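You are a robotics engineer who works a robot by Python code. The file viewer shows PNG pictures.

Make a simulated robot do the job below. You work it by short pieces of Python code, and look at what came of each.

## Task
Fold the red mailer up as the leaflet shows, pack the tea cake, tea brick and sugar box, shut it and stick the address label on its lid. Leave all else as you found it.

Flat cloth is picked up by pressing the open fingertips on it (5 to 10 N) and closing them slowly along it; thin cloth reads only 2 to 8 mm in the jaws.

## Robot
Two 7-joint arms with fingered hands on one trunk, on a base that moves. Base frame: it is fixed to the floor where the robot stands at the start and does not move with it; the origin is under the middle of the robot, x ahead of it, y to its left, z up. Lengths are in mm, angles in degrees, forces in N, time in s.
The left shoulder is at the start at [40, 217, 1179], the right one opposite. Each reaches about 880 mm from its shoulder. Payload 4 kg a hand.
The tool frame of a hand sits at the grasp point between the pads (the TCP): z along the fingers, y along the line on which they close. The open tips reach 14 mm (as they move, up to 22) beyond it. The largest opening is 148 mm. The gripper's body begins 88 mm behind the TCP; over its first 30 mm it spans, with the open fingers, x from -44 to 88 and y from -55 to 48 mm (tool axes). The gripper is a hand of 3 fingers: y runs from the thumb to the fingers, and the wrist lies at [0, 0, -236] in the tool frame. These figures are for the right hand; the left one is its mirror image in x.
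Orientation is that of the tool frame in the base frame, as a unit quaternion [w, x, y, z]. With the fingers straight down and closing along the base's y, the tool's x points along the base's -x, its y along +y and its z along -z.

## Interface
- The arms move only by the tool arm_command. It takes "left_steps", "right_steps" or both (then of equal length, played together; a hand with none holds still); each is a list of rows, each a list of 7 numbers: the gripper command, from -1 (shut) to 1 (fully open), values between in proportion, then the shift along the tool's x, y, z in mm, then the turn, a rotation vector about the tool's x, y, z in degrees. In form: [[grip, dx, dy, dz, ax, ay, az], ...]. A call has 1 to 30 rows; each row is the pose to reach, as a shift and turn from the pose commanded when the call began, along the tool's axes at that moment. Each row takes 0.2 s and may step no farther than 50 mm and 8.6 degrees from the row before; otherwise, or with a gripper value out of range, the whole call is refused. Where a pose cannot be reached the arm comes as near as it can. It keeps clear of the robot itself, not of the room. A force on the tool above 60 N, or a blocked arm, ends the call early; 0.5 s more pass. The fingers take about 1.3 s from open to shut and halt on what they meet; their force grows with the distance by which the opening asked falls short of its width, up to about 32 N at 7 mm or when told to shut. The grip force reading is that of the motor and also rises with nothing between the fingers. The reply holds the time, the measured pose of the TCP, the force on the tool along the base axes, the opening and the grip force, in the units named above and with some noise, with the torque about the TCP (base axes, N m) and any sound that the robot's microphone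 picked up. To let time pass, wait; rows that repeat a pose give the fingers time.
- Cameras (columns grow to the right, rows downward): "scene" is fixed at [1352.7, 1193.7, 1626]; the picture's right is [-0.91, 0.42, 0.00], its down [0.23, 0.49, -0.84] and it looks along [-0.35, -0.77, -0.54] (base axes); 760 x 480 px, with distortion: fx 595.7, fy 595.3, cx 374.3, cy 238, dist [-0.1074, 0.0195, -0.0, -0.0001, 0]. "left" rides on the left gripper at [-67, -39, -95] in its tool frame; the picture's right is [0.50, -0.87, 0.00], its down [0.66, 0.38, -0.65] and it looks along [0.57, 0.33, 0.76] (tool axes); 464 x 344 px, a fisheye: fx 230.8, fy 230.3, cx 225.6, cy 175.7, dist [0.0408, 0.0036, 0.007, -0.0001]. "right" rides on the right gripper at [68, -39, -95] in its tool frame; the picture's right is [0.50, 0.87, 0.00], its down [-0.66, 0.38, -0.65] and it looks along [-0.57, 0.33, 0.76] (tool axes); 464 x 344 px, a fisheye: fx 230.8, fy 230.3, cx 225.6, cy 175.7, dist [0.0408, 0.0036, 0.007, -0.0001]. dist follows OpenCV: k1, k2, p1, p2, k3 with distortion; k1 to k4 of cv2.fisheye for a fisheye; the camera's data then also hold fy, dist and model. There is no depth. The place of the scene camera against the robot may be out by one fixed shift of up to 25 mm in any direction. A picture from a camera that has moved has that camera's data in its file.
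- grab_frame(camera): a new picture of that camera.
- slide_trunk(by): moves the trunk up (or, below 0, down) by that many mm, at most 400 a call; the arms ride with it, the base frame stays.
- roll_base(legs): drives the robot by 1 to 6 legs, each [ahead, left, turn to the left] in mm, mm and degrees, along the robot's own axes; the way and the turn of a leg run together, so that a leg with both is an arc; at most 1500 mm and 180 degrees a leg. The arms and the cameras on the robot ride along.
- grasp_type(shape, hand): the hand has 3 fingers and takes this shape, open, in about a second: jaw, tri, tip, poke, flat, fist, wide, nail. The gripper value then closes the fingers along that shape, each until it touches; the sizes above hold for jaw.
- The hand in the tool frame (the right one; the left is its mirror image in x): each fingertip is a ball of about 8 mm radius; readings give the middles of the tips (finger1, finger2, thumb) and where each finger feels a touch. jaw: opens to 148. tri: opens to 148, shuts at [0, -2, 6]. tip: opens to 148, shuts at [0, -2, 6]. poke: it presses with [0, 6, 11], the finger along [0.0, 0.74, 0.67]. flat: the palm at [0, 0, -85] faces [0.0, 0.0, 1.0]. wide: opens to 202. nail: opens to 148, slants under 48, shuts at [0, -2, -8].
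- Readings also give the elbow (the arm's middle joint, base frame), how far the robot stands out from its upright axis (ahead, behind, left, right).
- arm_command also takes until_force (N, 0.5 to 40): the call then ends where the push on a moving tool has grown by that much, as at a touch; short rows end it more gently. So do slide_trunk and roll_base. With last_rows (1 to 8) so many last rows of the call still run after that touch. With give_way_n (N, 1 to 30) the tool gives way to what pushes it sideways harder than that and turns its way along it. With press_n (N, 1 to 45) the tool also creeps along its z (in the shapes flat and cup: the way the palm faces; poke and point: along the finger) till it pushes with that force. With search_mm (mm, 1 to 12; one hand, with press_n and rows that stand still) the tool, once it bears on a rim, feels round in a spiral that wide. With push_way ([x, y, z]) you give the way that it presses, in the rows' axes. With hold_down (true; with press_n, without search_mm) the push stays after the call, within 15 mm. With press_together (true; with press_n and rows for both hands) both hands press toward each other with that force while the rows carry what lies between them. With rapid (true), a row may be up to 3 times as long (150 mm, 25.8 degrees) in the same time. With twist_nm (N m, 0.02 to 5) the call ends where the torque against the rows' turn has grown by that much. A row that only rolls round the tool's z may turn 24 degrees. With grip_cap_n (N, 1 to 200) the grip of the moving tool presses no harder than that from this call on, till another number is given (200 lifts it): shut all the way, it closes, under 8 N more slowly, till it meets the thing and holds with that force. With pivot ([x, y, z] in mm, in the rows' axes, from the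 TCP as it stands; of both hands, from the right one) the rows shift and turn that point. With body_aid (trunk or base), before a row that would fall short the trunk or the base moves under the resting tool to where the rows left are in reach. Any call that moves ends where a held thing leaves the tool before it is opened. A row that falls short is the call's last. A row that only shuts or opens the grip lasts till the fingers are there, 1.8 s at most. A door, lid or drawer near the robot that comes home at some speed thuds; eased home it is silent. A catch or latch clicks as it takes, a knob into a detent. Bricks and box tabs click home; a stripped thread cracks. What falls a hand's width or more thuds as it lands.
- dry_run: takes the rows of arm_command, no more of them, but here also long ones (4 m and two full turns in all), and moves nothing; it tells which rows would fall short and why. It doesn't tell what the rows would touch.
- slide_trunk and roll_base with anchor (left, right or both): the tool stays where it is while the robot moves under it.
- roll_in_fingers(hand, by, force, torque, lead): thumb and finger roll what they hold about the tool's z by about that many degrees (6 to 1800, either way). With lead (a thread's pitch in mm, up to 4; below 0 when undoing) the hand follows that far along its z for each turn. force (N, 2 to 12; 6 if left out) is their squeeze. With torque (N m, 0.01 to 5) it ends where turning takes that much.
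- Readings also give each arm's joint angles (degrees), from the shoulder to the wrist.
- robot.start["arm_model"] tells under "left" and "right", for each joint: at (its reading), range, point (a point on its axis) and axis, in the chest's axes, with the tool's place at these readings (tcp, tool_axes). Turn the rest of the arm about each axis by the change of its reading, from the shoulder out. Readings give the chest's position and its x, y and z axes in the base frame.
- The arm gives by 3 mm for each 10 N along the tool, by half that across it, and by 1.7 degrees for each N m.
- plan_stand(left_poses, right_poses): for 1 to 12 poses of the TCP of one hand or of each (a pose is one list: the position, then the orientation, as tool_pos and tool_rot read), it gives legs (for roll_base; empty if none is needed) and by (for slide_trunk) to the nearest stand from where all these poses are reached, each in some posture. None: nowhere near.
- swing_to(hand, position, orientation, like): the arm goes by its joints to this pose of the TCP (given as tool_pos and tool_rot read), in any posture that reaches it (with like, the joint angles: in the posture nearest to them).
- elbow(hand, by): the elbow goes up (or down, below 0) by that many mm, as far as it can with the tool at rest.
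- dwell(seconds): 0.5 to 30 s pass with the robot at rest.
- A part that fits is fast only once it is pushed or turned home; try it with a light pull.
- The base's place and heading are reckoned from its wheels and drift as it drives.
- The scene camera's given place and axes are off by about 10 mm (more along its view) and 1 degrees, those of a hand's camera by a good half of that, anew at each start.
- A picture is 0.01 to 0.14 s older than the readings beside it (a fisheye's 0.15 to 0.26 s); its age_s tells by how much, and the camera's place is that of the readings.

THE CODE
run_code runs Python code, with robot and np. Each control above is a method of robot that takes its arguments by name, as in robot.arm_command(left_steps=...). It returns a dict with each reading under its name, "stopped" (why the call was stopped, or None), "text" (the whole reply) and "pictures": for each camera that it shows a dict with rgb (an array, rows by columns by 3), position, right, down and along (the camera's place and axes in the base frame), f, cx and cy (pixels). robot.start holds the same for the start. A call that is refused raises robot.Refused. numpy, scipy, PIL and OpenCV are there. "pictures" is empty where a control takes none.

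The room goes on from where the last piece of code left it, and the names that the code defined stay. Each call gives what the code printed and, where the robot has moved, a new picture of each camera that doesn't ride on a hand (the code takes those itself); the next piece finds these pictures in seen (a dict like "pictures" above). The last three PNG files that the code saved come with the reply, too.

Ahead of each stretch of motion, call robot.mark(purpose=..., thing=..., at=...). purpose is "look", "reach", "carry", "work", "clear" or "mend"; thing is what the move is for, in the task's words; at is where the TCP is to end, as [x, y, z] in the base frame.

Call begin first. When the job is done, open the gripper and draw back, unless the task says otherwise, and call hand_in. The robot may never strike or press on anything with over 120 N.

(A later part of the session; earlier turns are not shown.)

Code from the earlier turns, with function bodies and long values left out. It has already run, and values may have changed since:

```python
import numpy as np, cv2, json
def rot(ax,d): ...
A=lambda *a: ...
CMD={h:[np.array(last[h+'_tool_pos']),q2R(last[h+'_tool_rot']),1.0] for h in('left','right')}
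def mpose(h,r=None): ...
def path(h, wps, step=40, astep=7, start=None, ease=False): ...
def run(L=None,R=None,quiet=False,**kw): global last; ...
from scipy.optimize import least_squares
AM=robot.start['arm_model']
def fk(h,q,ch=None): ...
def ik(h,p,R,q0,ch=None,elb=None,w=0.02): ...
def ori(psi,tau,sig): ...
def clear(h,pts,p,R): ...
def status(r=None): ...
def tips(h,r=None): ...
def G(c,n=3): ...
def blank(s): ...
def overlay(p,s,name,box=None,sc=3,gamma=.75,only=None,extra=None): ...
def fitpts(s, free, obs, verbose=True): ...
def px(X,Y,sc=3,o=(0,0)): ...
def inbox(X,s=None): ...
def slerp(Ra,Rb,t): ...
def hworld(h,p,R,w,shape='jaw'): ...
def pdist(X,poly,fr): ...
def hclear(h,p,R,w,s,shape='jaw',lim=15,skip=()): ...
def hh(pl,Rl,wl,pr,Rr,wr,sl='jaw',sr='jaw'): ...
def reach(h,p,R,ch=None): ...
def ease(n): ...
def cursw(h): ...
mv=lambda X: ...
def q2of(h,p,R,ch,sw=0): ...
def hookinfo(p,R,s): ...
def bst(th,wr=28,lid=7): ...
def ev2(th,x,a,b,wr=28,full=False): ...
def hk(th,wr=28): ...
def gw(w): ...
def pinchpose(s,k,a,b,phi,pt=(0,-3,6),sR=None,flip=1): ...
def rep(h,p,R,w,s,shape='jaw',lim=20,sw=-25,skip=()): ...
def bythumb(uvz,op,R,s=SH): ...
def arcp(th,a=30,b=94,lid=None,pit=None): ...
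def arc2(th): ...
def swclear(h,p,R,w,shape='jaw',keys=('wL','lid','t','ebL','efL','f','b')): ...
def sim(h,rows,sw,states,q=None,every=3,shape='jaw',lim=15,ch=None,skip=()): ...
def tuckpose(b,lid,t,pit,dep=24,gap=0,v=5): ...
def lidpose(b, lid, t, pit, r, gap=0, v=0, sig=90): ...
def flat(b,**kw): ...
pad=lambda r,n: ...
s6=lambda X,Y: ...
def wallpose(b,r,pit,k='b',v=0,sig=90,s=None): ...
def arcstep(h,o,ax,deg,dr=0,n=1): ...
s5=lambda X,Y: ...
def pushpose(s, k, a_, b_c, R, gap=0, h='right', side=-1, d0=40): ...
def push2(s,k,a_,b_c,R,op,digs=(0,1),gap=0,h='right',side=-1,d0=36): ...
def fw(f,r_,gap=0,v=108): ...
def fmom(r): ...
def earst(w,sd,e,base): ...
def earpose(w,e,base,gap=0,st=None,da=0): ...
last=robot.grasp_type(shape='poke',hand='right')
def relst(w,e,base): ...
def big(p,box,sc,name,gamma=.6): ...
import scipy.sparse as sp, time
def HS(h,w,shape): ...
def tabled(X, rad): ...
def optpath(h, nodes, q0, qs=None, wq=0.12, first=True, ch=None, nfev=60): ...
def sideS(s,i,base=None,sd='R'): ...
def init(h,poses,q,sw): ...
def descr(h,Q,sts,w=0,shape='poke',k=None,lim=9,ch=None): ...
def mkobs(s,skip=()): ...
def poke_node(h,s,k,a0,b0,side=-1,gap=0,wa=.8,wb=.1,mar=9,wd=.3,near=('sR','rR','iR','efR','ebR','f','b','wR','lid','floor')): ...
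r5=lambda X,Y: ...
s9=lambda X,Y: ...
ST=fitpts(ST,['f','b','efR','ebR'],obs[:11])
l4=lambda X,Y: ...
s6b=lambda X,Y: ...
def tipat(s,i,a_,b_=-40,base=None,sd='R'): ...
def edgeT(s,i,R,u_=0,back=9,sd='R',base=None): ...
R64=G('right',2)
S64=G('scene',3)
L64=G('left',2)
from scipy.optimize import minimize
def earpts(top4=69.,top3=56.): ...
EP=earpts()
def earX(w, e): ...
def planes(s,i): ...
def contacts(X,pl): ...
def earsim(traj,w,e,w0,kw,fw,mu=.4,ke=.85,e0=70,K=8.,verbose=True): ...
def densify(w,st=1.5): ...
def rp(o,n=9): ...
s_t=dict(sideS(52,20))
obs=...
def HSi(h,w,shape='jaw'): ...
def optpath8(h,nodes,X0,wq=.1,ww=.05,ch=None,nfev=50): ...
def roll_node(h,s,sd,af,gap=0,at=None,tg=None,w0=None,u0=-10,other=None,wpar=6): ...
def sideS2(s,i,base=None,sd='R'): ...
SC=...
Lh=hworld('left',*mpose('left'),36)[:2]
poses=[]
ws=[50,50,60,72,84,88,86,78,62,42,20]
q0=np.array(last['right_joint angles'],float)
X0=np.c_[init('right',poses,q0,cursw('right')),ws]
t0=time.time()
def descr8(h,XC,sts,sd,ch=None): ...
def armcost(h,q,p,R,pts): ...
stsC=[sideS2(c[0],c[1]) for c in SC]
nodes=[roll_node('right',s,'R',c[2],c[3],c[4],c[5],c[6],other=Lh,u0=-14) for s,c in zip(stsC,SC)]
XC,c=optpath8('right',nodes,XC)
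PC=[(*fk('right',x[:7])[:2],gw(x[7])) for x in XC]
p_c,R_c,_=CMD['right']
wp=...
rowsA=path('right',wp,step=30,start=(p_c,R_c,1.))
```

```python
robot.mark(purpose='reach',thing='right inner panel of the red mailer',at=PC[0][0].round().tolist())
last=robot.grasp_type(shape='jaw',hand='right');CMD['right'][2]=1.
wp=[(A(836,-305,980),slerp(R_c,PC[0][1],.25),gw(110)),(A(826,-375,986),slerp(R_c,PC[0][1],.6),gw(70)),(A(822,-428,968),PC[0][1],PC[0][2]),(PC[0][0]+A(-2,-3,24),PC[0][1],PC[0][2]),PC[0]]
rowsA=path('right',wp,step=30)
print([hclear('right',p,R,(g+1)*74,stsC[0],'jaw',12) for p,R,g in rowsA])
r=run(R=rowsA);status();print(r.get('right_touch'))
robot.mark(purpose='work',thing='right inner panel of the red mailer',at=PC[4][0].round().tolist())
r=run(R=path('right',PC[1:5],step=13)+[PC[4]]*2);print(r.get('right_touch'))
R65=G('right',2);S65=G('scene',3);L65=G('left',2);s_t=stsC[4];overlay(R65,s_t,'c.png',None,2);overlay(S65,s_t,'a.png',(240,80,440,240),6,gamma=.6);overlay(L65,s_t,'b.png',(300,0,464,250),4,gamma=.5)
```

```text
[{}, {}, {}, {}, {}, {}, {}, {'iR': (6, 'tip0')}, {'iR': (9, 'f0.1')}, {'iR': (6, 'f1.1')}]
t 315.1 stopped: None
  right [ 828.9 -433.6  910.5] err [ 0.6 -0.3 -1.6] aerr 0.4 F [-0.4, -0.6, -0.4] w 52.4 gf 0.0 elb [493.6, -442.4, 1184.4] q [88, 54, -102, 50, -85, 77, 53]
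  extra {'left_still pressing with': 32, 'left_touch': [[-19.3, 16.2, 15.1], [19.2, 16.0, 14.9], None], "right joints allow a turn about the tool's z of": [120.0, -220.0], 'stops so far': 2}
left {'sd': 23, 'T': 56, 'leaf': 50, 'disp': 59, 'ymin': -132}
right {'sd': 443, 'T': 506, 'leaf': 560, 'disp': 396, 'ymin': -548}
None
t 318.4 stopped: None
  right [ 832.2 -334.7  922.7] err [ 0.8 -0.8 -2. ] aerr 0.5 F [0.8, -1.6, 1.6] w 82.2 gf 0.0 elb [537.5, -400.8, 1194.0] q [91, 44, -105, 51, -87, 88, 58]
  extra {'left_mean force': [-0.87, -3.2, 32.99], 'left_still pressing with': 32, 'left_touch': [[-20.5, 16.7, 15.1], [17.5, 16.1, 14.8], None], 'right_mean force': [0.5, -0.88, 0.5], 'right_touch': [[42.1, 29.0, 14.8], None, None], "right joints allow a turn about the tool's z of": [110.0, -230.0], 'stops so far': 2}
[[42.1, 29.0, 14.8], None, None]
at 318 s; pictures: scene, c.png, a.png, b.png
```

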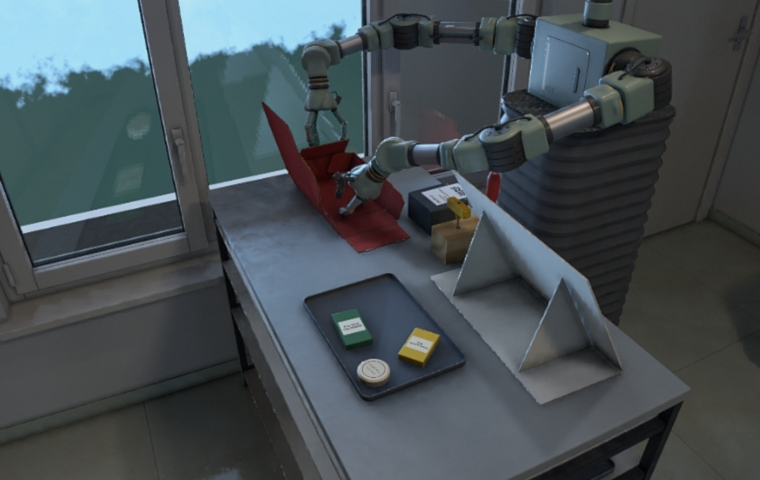

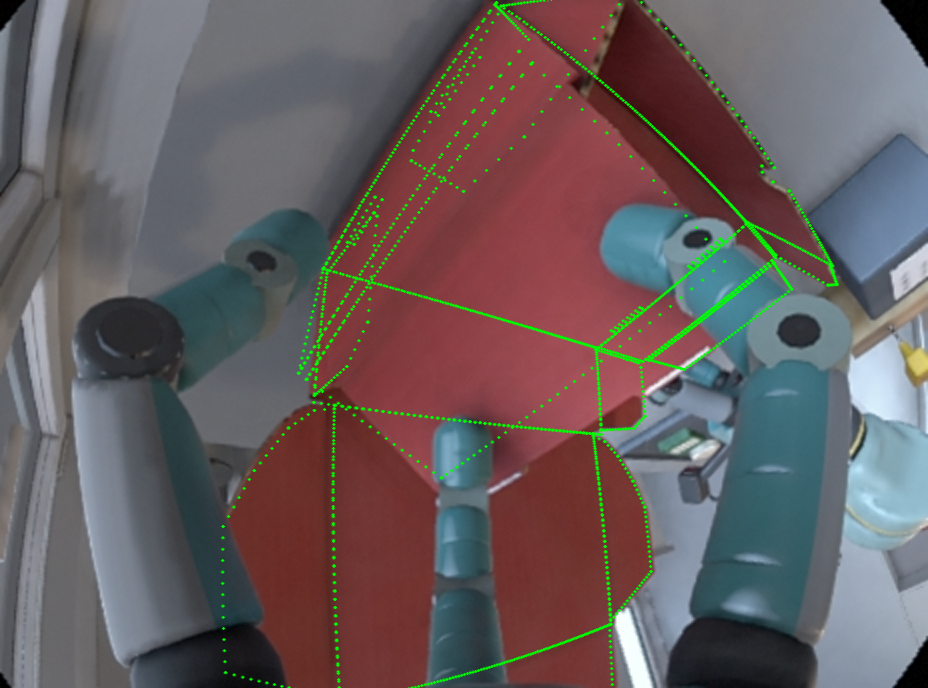

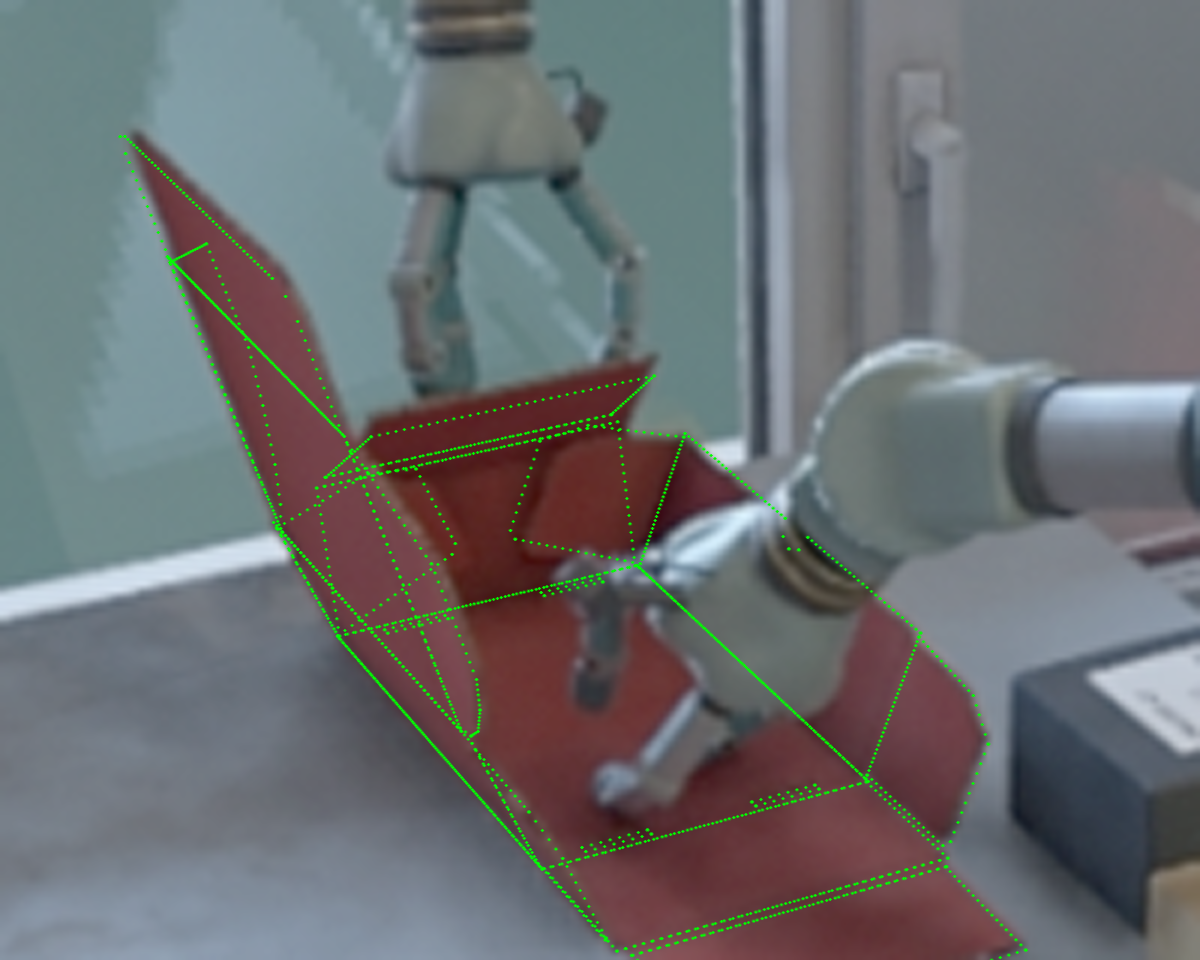

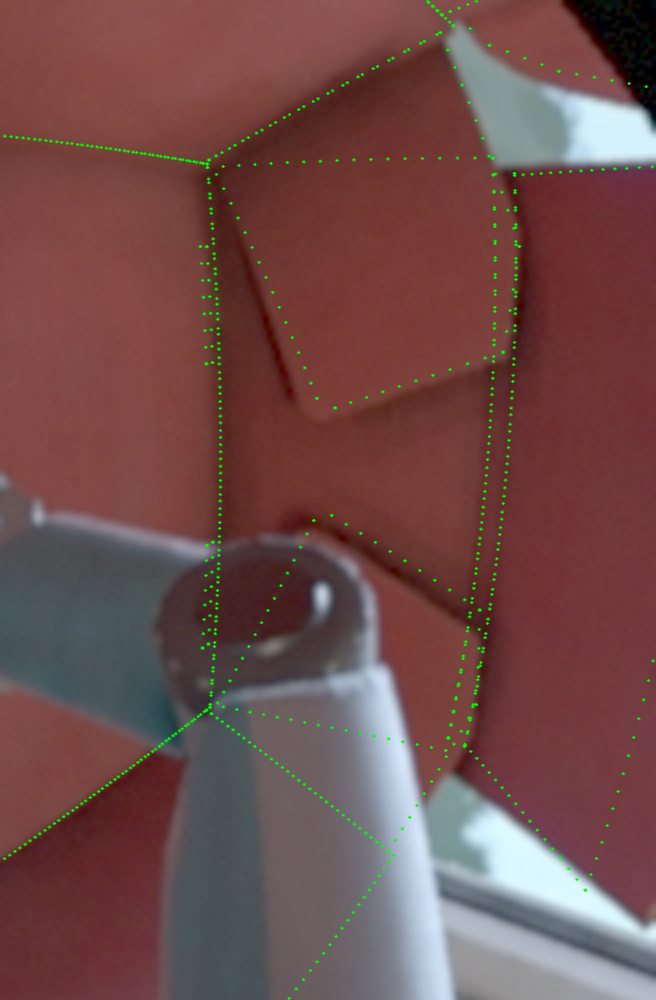

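```python
obs=[(R65,'iR',0,px(574,84,2)),(R65,'iR',3,px(338,390,2)),(L65,'iR',1,l4(645,926)),(L65,'iR',0,l4(455,773)),(L65,'ebR',3,l4(508,355)),(L65,'ebR',2,l4(320,420)),(S65,'iR',1,s6b(660,355)),(R65,'efR',('e',4),px(592,80,2)),(R65,'efR',('e',4),px(622,10,2)),(L65,'efR',3,l4(478,635))]
t=fitpts(dict(s_t,sR=87,iR=47),['sR','iR','ebR','efR'],obs)
o,a,b,n=blank(t)[1]['iR'];T=tips('right');print('tips a,b,n',((T-o)@np.array([a,b,n]).T).round(1))
SC2=[(87,50,44,0,None,None,82),(87,60,41,0,None,None,82),(86,71,38,0,None,None,82),(85,83,37,0,None,None,82),(85,95,37,0,None,None,80),(87,108,39,0,54,2,None),(89,122,42,0,48,0,None),(90,138,45,0,41,0,None),(90,158,48,0,33,0,None),(90,178,50,0,27,0,None)]
stsD=[sideS2(c[0],c[1]) for c in SC2]
nodes=[roll_node('right',s,'R',c[2],c[3],c[4],c[5],c[6],other=Lh,u0=-14) for s,c in zip(stsD,SC2)]
x_now=np.r_[ik('right',*mpose('right'),np.array(last['right_joint angles'],float))[0],82]
XD,c=optpath8('right',nodes,np.array([XC[4],XC[4],XC[5],XC[5],XC[6],XC[7],XC[7],XC[8],XC[9],XC[10]]));print(c);descr8('right',XD,stsD,'R');print(mpose('right'))
```

```text
{'sR': 89.9, 'iR': 39.6, 'ebR': 93.3, 'efR': 100.1} res [-0.1  5.6  0.4 -1.6 -0.6 -1.7  0.5 -1.4 -3.1 -0.   0.5 -1.9 -0.7 -0.8  0.4  0.8 -4.2 -0.1]
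tips a,b,n [[ 42.1 -58.   -6.5]
 [ 51.1  27.7 -10.7]
 [-14.6 -10.1 -48.2]]
8.063072480558587
0 [ 834. -336.  922.] pit 1 rol 5 y [-0.   1.   0.1] [88, 39, -95, 50, -112, 99, 63] el [ 552. -377. 1183.] tab 103 ymin -414  {'iR': (0, 'tip1')}
1 [ 832. -333.  915.] pit 1 rol 8 y [-0.   1.   0.1] [86, 40, -93, 50, -110, 98, 63] el [ 550. -380. 1177.] tab 94 ymin -418  {'iR': (0, 'tip0')}
2 [ 830. -331.  909.] pit 2 rol 10 y [-0.   1.   0.2] [85, 41, -91, 50, -109, 97, 64] el [ 546. -384. 1170.] tab 85 ymin -428  {'iR': (0, 'tip0')}
3 [ 828. -329.  901.] pit 3 rol 14 y [0.  1.  0.3] [82, 42, -89, 49, -106, 95, 64] el [ 540. -390. 1161.] tab 75 ymin -441  {'iR': (0, 'tip0')}
4 [ 825. -326.  892.] pit 4 rol 18 y [0.1 0.9 0.3] [80, 43, -86, 49, -103, 94, 65] el [ 535. -395. 1150.] tab 63 ymin -454  {'iR': (0, 'tip0')}
5 [ 822. -316.  880.] pit 4 rol 21 y [0.1 0.9 0.4] [78, 43, -84, 49, -101, 93, 65] el [ 532. -396. 1140.] tab 52 ymin -455  {'efR': (6, 'tip2'), 'sR': (2, 'tip2'), 'iR': (0, 'tip0')}
6 [ 827. -311.  869.] pit 4 rol 18 y [0.1 0.9 0.3] [77, 42, -85, 49, -103, 91, 67] el [ 537. -389. 1137.] tab 42 ymin -439  {'efR': (2, 'tip2'), 'sR': (0, 'tip2'), 'iR': (0, 'tip0')}
7 [ 831. -311.  856.] pit 3 rol 12 y [0.  1.  0.2] [78, 40, -88, 50, -107, 89, 69] el [ 545. -379. 1137.] tab 34 ymin -415  {'efR': (1, 'tip2'), 'sR': (0, 'tip2'), 'iR': (0, 'tip0')}
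8 [ 832. -316.  843.] pit 2 rol 6 y [0.  1.  0.1] [78, 38, -91, 50, -111, 89, 72] el [ 551. -369. 1136.] tab 25 ymin -395  {'efR': (1, 'tip2'), 'sR': (0, 'tip2'), 'iR': (0, 'tip1')}
9 [ 833. -325.  834.] pit 1 rol 0 y [0. 1. 0.] [79, 36, -94, 50, -115, 88, 74] el [ 557. -362. 1136.] tab 19 ymin -389  {'efR': (1, 'tip2'), 'sR': (0, 'tip2'), 'iR': (0, 'tip1')}
  w 82 [40, -56, -10] [44, 29, -10] thumb [112, -11, -45] reach 609
  w 82 [38, -58, -10] [41, 28, -12] thumb [103, -13, -42] reach 609
  w 82 [37, -59, -10] [38, 26, -13] thumb [94, -16, -38] reach 609
  w 80 [37, -59, -10] [34, 24, -15] thumb [84, -20, -33] reach 610
  w 73 [37, -57, -10] [31, 19, -14] thumb [72, -23, -26] reach 611
  w 62 [40, -55, -10] [32, 12, -11] thumb [59, -26, -13] reach 611
  w 59 [42, -49, -10] [35, 16, -10] thumb [49, -20, -10] reach 610
  w 55 [45, -44, -10] [40, 17, -10] thumb [40, -15, -10] reach 609
  w 42 [48, -38, -10] [45, 12, -10] thumb [32, -13, -10] reach 608
  w 22 [50, -29, -10] [49, 3, -10] thumb [26, -13, -10] reach 608
(array([ 832.2, -334.7,  922.7]), array([[-1. , -0.1,  0.1],
       [-0.1,  0.9,  0.3],
       [-0.1,  0.3, -0.9]]))
at 318 s; pictures: none, as the robot has not moved
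```

```python
p_c,R_c,g_c=CMD['right'];f0=np.array(last['right_fingertips'][0]);print(f0,last['right_fingertips'])
wp=[]
for s_,i_,a_ in((89,52,39),(88,62,36),(87,73,34),(86,84,33)):
    T=tipat(s_,i_,a_,-56)+A(-1,0,2);wp.append((T-R_c@f0,R_c,g_c));print(T.round(),hclear('right',wp[-1][0],R_c,82,sideS2(s_,i_),'jaw',8))
robot.mark(purpose='work',thing='right inner panel of the red mailer',at=wp[-1][0].round().tolist())
rows=path('right',wp,step=5)
r=run(R=rows+rows[-1:]*2,until_force=9);print(r.get('right_touch'))
R66=G('right',2);S66=G('scene',3);L66=G('left',2);s_t=sideS2(86,84);overlay(R66,s_t,'c.png',None,2);overlay(S66,s_t,'a.png',(240,80,440,240),6,gamma=.6);overlay(L66,s_t,'b.png',(300,0,464,250),4,gamma=.45)
```

```text
[42.6 25.5  6.7] [[42.6, 25.5, 6.7], [-43.7, 24.8, 6.5], [-0.5, -47.9, 6.1]]
[ 788. -311.  917.] {'iR': (3, 'tip0')}
[ 788. -310.  911.] {'iR': (3, 'tip0')}
[ 788. -308.  905.] {'iR': (3, 'tip0')}
[ 788. -307.  900.] {'iR': (3, 'tip0')}
t 320.7 stopped: None
  right [ 832.8 -330.   904.7] err [-0.1 -0.9  1.6] aerr 0.8 F [0.0, -0.7, 5.5] w 81.5 gf 0.1 elb [543.7, -394.3, 1182.9] q [88, 43, -104, 49, -86, 86, 58]
  extra {'left_mean force': [0.25, -3.45, 32.17], 'left_still pressing with': 32, 'left_touch': [[-19.2, 16.9, 15.2], [19.7, 16.1, 14.8], None], 'right_mean force': [-0.4, -0.28, 5.71], 'right_touch': [[39.5, 29.9, 15.4], None, None], "right joints allow a turn about the tool's z of": [110.0, -230.0], 'stops so far': 2}
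[[39.5, 29.9, 15.4], None, None]
at 321 s; pictures: scene, c.png, a.png, b.png
```

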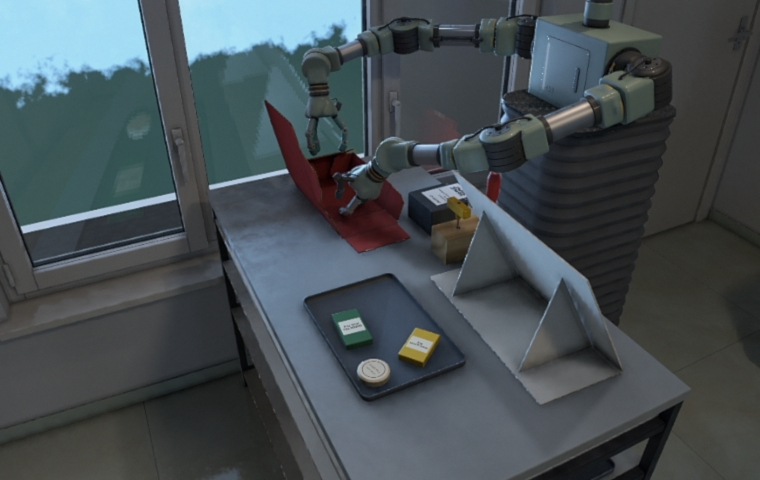

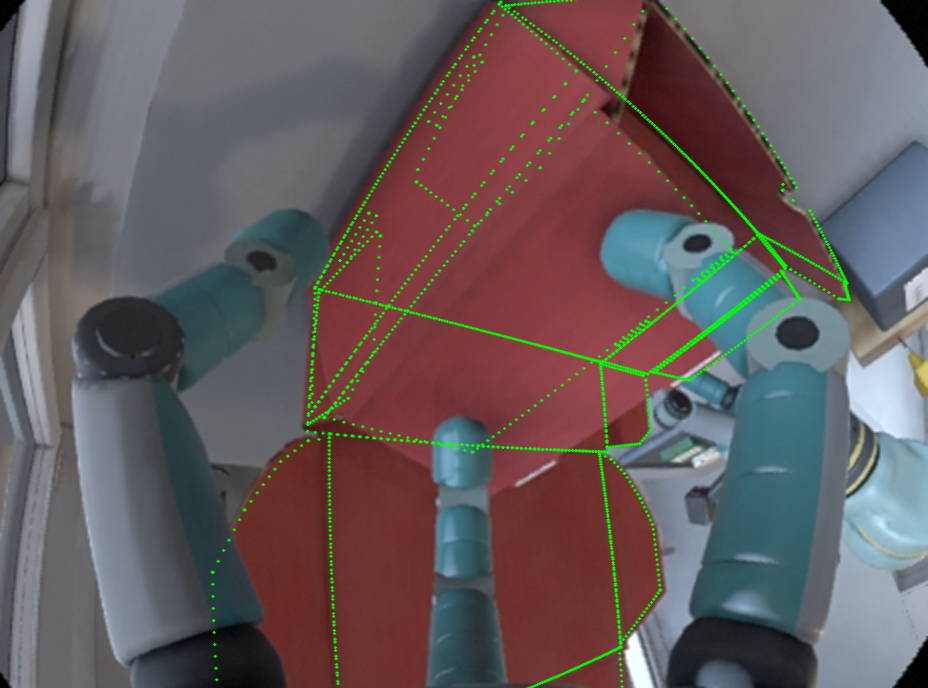

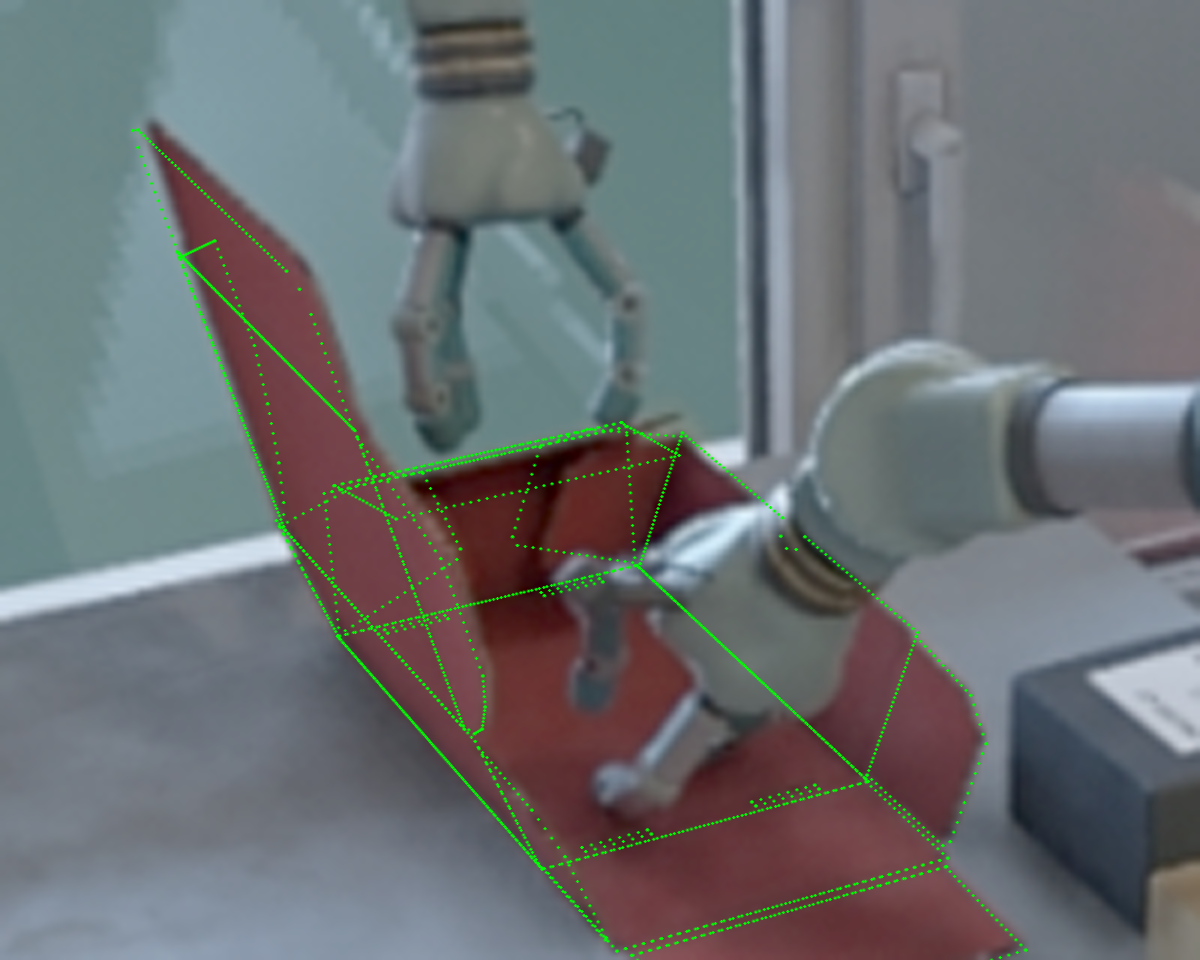

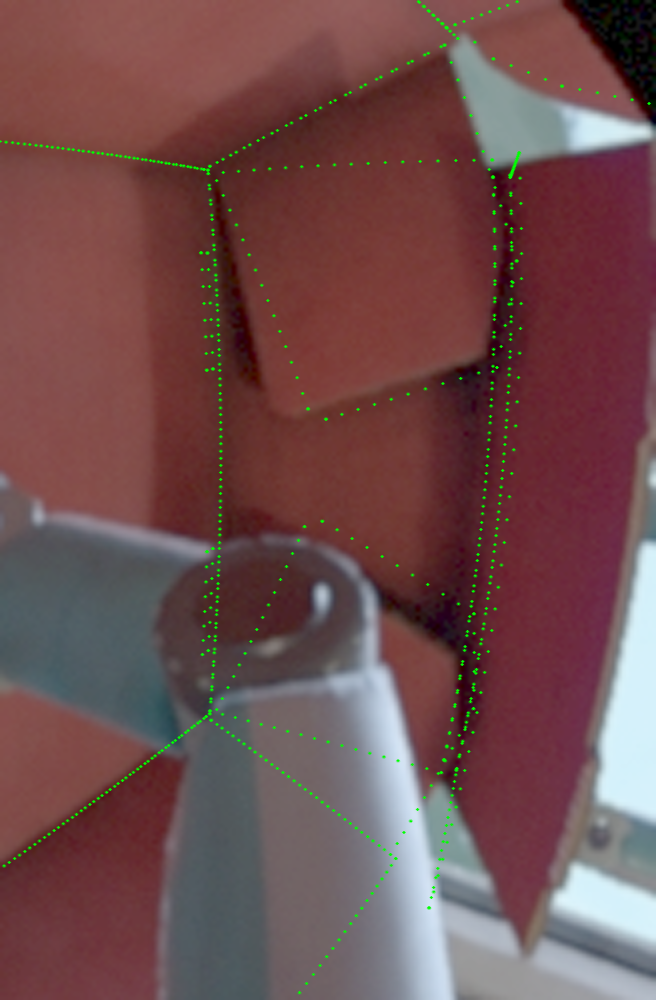

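```python
big(R66,(230,0,400,130),6,'c.png');big(L66,(340,0,464,250),4,'b.png',.45)
obs=[(R66,'iR',0,px(607,113,2)),(R66,'iR',3,px(340,420,2)),(L66,'iR',1,l4(528,950)),(L66,'iR',0,l4(447,785)),(L66,'ebR',3,l4(485,355)),(L66,'ebR',2,l4(285,415)),(S66,'iR',1,s6b(682,413)),(R66,'efR',('e',4),px(620,110,2)),(R66,'efR',('e',4),px(643,15,2)),(L66,'efR',3,l4(455,655)),(L66,'lid',0,l4(465,35)),(S66,'t',1,s6b(150,122))]
t=fitpts(dict(s_t,sR=92,iR=59,efR=105,ebR=105),['sR','iR','ebR','efR','b','f','lid'],obs)
o,a,b,n=blank(t)[1]['iR'];T=tips('right');print('tips a,b,n',((T-o)@np.array([a,b,n]).T).round(1),inbox(T).round(1))
Pn,F=blank(t)
for k in('efR','ebR'): print(k,((Pn[k]-o)@n).round(1)[3:],((Pn[k]-o)@a).round(1)[3:])
overlay(L66,t,'a.png',(340,0,464,250),4,gamma=.45)
```

```text
{'sR': 92.8, 'iR': 58.6, 'ebR': 108.7, 'efR': 105.6, 'b': 69.4, 'f': 67.6, 'lid': 7.8} res [-0.9  2.9  1.2 -0.2 -0.1 -0.7  0.8 -1.1 -3.6  0.9  0.1  0.3 -0.7 -0.3  2.1 -1.5 -0.5  0.6 -4.6 -1.7  0.4  3.1]
tips a,b,n [[ 28.1 -56.3  -7.9]
 [ 34.9  28.6 -14. ]
 [-40.1  -9.3 -23.9]] [[ -56.3  -95.3  902.6]
 [  28.6  -92.2  911.2]
 [  -9.3 -162.8  884. ]]
efR [10.   3.7 10.1] [ 12.2   8.9 -10.4]
ebR [13.5  5.8  9.4] [ 14.7  10.8 -10.1]
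at 321 s; pictures: c.png, b.png, a.png
```

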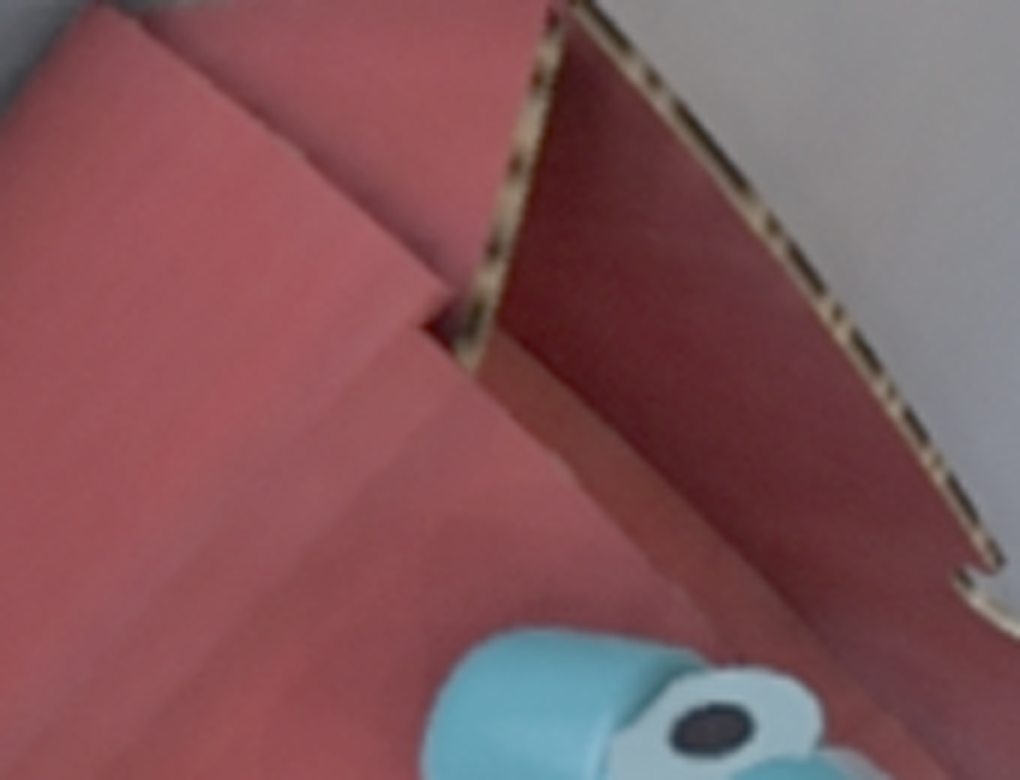

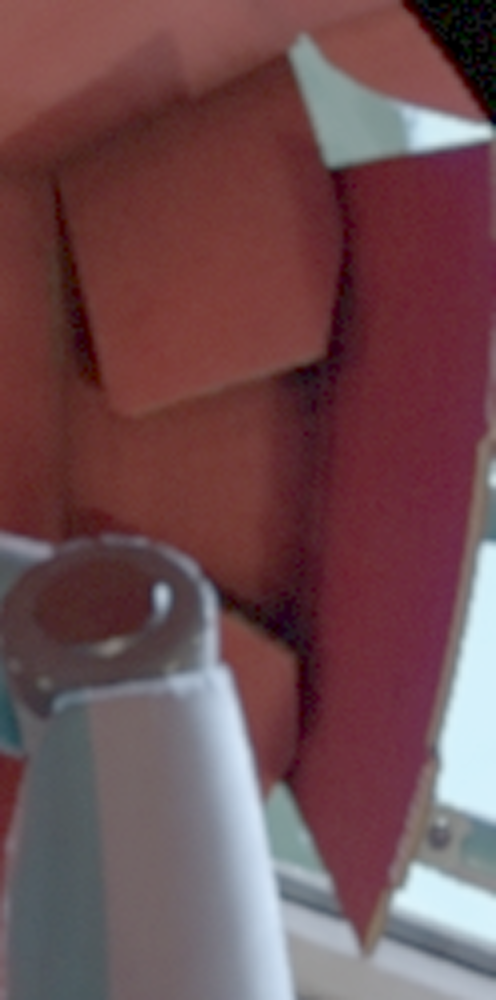

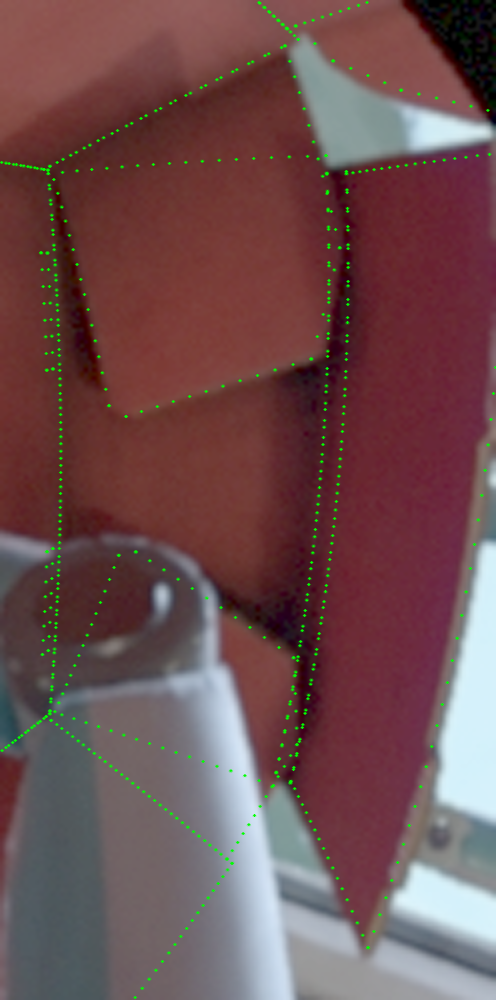

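```python
for mu in(.25,.45,.6):
    for tr in([(95.3,56),(95,66),(92,78),(88,92),(88,110),(89,140)],[(95.3,56),(96,66),(96,78),(94,92),(90,110),(90,140)]):
        print(mu,tr[2]);rp(earsim(densify(tr,1.5),68,106,70,2.5,12,mu),11)
```

```text
0.25 (92, 78)
   s95 i57 w68 e106 N1.2 | s95 i64 w69 e107 N1.6 | s93 i72 w70 e106 N1.7 | s91 i80 w73 e103 N1.4 | s88 i89 w76 e91 N1.0 | s88 i97 w77 e89 N1.8 | s88 i105 w77 e89 N1.9 | s88 i114 w78 e89 N2.0 | s88 i122 w79 e90 N2.0 | s88 i131 w79 e91 N2.0 | s89 i140 w80 e91 N1.9  Nmax 2.0
0.25 (96, 78)
   s95 i57 w68 e106 N1.4 | s95 i64 w69 e108 N1.7 | s96 i72 w72 e110 N2.0 | s95 i80 w75 e110 N2.0 | s94 i89 w77 e103 N2.2 | s92 i97 w78 e97 N0.8 | s90 i105 w78 e93 N1.8 | s90 i114 w78 e92 N2.0 | s90 i122 w79 e92 N2.0 | s90 i131 w79 e93 N2.0 | s90 i140 w80 e93 N1.9  Nmax 3.4
0.45 (92, 78)
   s95 i57 w68 e105 N1.4 | s95 i64 w68 e107 N2.3 | s93 i72 w69 e107 N2.7 | s91 i80 w71 e106 N3.0 | s88 i89 w74 e105 N2.7 | s88 i97 w77 e89 N1.1 | s88 i105 w77 e89 N3.4 | s88 i114 w78 e90 N3.5 | s88 i122 w78 e90 N3.6 | s88 i131 w79 e91 N3.4 | s89 i140 w80 e91 N3.4  Nmax 3.6
0.45 (96, 78)
   s95 i57 w68 e106 N1.5 | s95 i64 w69 e108 N2.4 | s96 i72 w70 e111 N3.4 | s95 i80 w73 e113 N4.5 | s94 i89 w76 e113 N5.9 | s92 i97 w78 e97 N0.0 | s90 i105 w78 e93 N0.9 | s90 i114 w78 e92 N2.3 | s90 i122 w79 e92 N3.5 | s90 i131 w79 e93 N3.6 | s90 i140 w80 e93 N3.4  Nmax 5.9
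0.6 (92, 78)
   s95 i57 w68 e105 N1.4 | s95 i64 w68 e107 N3.0 | s93 i72 w69 e107 N4.0 | s91 i80 w71 e106 N4.7 | s88 i89 w74 e106 N4.6 | s88 i97 w77 e89 N0.3 | s88 i105 w77 e89 N4.1 | s88 i114 w78 e90 N5.3 | s88 i122 w78 e90 N5.5 | s88 i131 w79 e91 N5.3 | s89 i140 w79 e91 N5.4  Nmax 5.7
0.6 (96, 78)
   s95 i57 w68 e106 N1.5 | s95 i64 w68 e108 N3.1 | s96 i72 w70 e111 N4.7 | s95 i80 w72 e113 N7.1 | s94 i89 w74 e114 N10.6 | s92 i97 w78 e97 N0.0 | s90 i105 w78 e93 N1.0 | s90 i114 w78 e92 N2.8 | s90 i122 w78 e92 N5.1 | s90 i131 w79 e93 N5.7 | s90 i140 w79 e93 N5.3  Nmax 10.6
at 321 s; pictures: none, as the robot has not moved
```

```python
p_c,R_c,g_c=CMD['right'];tgt=p_c+A(0,-1,-17)
robot.mark(purpose='work',thing='right inner panel of the red mailer',at=tgt.round().tolist())
rows=path('right',[(p_c+A(0,-1.5,-8),R_c,g_c),(tgt,R_c,g_c)],step=3)
r=run(R=rows+rows[-1:]*2,until_force=11);print(r.get('right_touch'),inbox(tips('right')).round(1))
R67=G('right',2);S67=G('scene',3);L67=G('left',2);s_t=sideS2(88,92);overlay(R67,s_t,'c.png',None,2);overlay(S67,s_t,'a.png',(240,80,440,240),6,gamma=.6);overlay(L67,s_t,'b.png',(300,0,464,250),4,gamma=.45)
```

```text
t 322.7 stopped: stopped in row 8 (right hand): the force on the tool changed by as much as was asked; the commanded pose now lies on the row's line, as far along as the tool got
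  right [ 831.5 -328.   898.7] err [-1.4  2.1 12.6] aerr 2.3 F [0.4, 0.0, 6.2] w 80.2 gf 0.0 elb [545.0, -389.7, 1179.7] q [87, 42, -104, 46, -86, 88, 56]
  extra {'left_still pressing with': 32, 'left_touch': [[-19.0, 17.0, 14.6], [19.1, 16.5, 14.0], None], 'right_touch': [[44.4, 19.1, 16.7], None, None], "right joints allow a turn about the tool's z of": [110.0, -220.0], 'stops so far': 2, 'stopped in row 8 (right hand)': "the force on the tool changed by as much as was asked; the commanded pose now lies on the row's line, as far along as the tool got"}
[[44.4, 19.1, 16.7], None, None] [[ -57.   -95.2  895.5]
 [  27.7  -90.5  905. ]
 [ -11.  -160.3  877.1]]
at 323 s; pictures: scene, c.png, a.png, b.png
```

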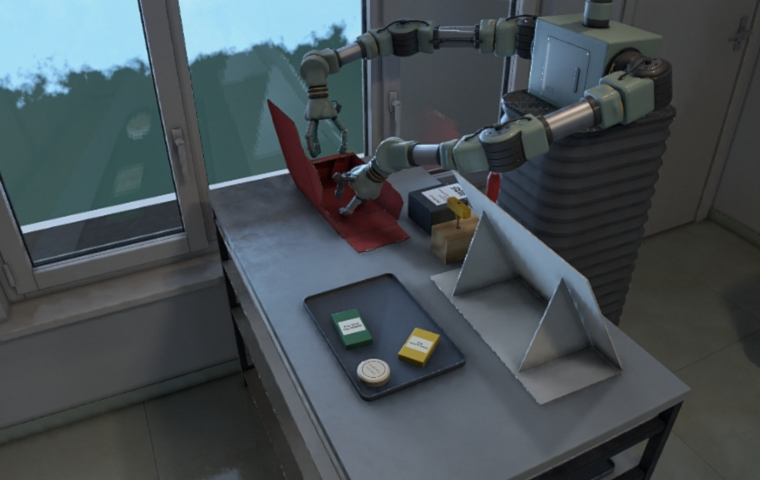

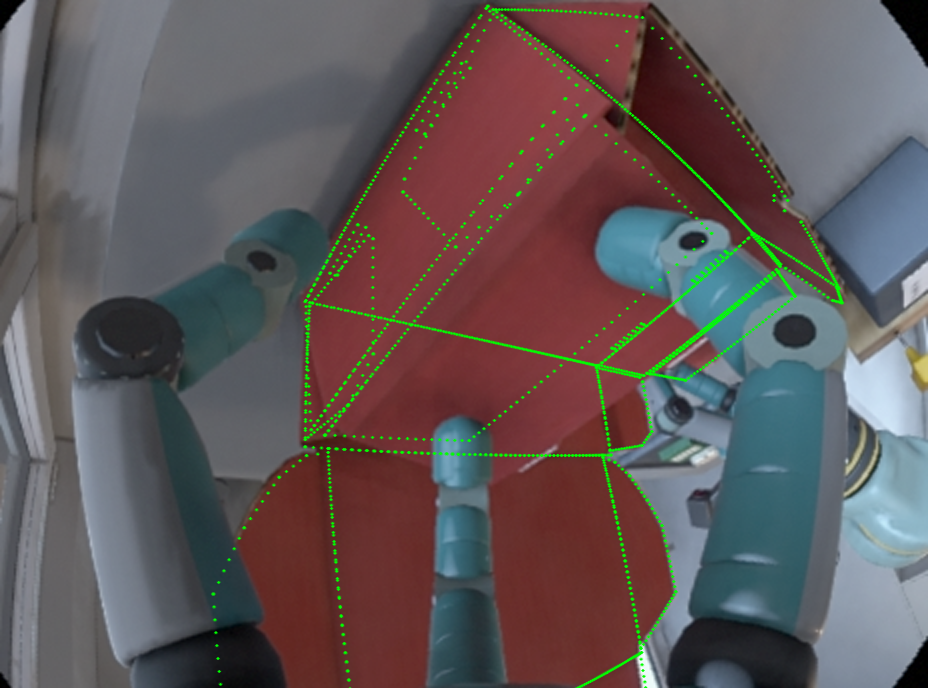

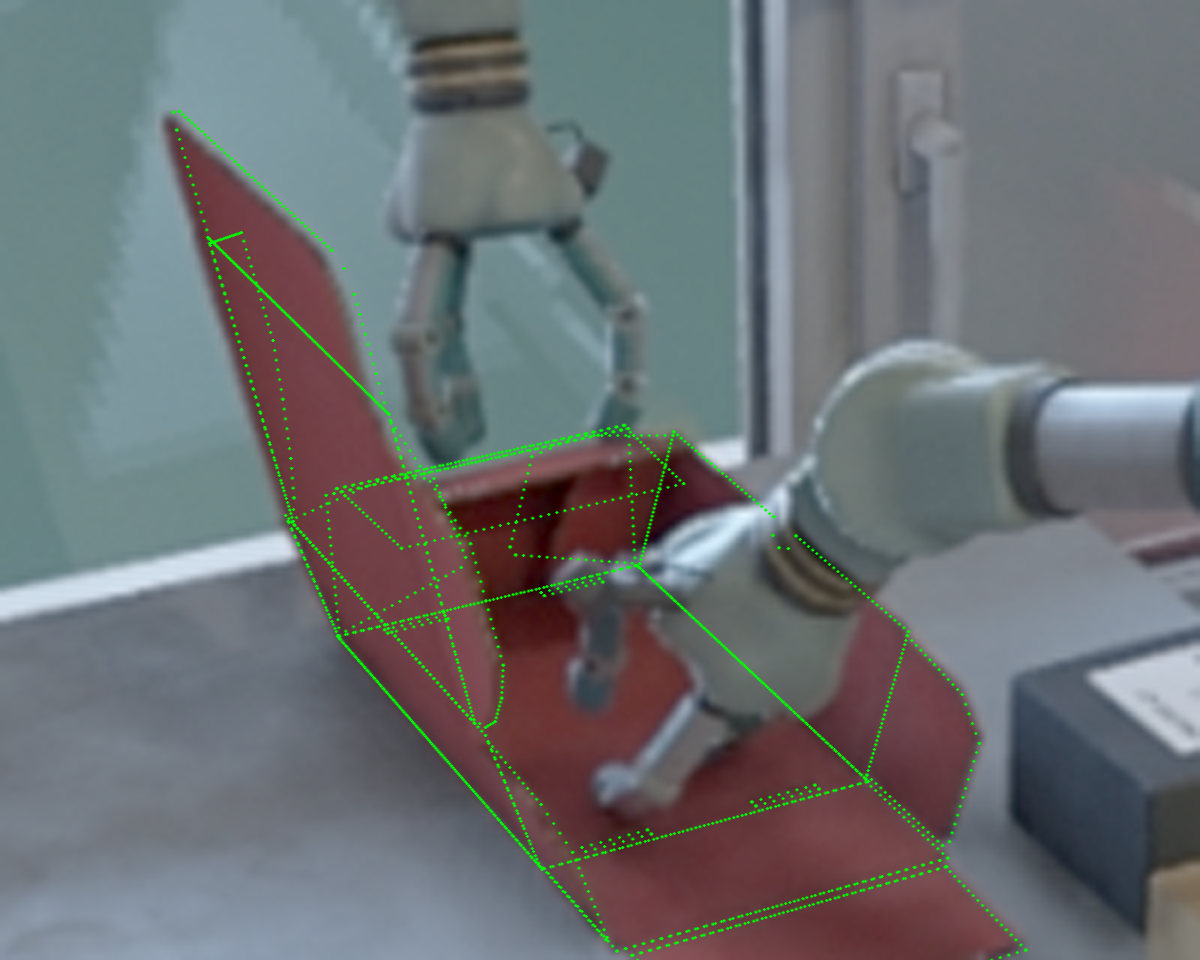

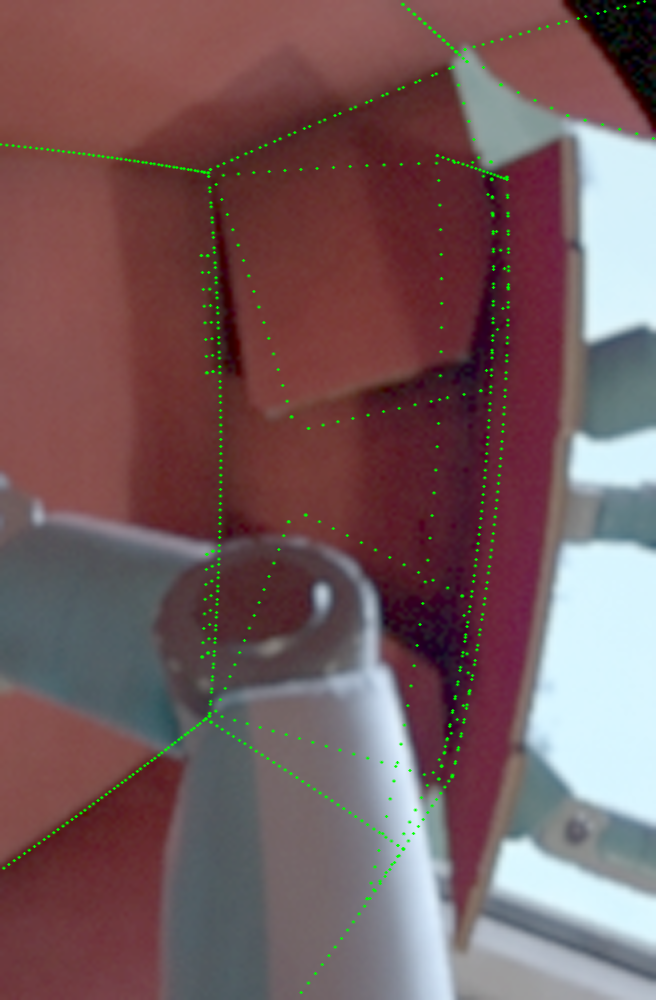

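```python
big(R67,(230,0,400,130),6,'c.png');big(L67,(340,0,464,250),4,'b.png',.4)
obs=[(R67,'iR',0,px(607,120,2)),(R67,'iR',3,px(345,443,2)),(L67,'iR',1,l4(458,948)),(L67,'iR',2,l4(563,138)),(L67,'ebR',3,l4(467,360)),(L67,'ebR',2,l4(265,415)),(R67,'efR',('e',4),px(624,120,2)),(R67,'efR',('e',4),px(643,30,2)),(R67,'efR',5,px(649,6,2)),(L67,'efR',3,l4(432,668)),(L67,'lid',0,l4(468,48)),(S67,'t',1,s6b(167,117))]
t=fitpts(dict(s_t,sR=92,iR=70,efR=110,ebR=110),['sR','iR','ebR','efR','b','f','lid'],obs);ST67=t
o,a,b,n=blank(t)[1]['iR'];T=tips('right');print('tips a,b,n',((T-o)@np.array([a,b,n]).T).round(1),inbox(T).round(1))
Pn,F=blank(t)
for k in('efR','ebR'): print(k,((Pn[k]-o)@n).round(1)[3:],((Pn[k]-o)@a).round(1)[3:],inbox(Pn[k])[3:].round())
overlay(L67,t,'a.png',(340,0,464,250),4,gamma=.4)
```

```text
{'sR': 94.9, 'iR': 68.0, 'ebR': 113.8, 'efR': 113.8, 'b': 71.3, 'f': 69.8, 'lid': 7.5} res [-0.2  6.7 -0.7 -3.5 -1.3  0.   0.7  2.6 -3.1  0.8  0.1  0.1  3.2  2.2 -2.6 -1.8 -0.3  1.1 -4.1 -1.6  0.4  2.6]
tips a,b,n [[ 21.  -57.   -8.1]
 [ 28.3  27.7 -15.7]
 [-46.7 -11.   -9.7]] [[ -57.   -95.2  895.5]
 [  27.7  -90.5  905. ]
 [ -11.  -160.3  877.1]]
efR [11.6  4.   9.5] [ 19.7  12.7 -10.9] [[ -36.  -91.  876.]
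 [ -60. -100.  882.]
 [-106. -120.  869.]]
ebR [12.8  4.6  8.9] [ 19.3  12.6 -10.7] [[  34.  -91.  875.]
 [  57. -100.  881.]
 [ 104. -120.  870.]]
at 323 s; pictures: c.png, b.png, a.png
```

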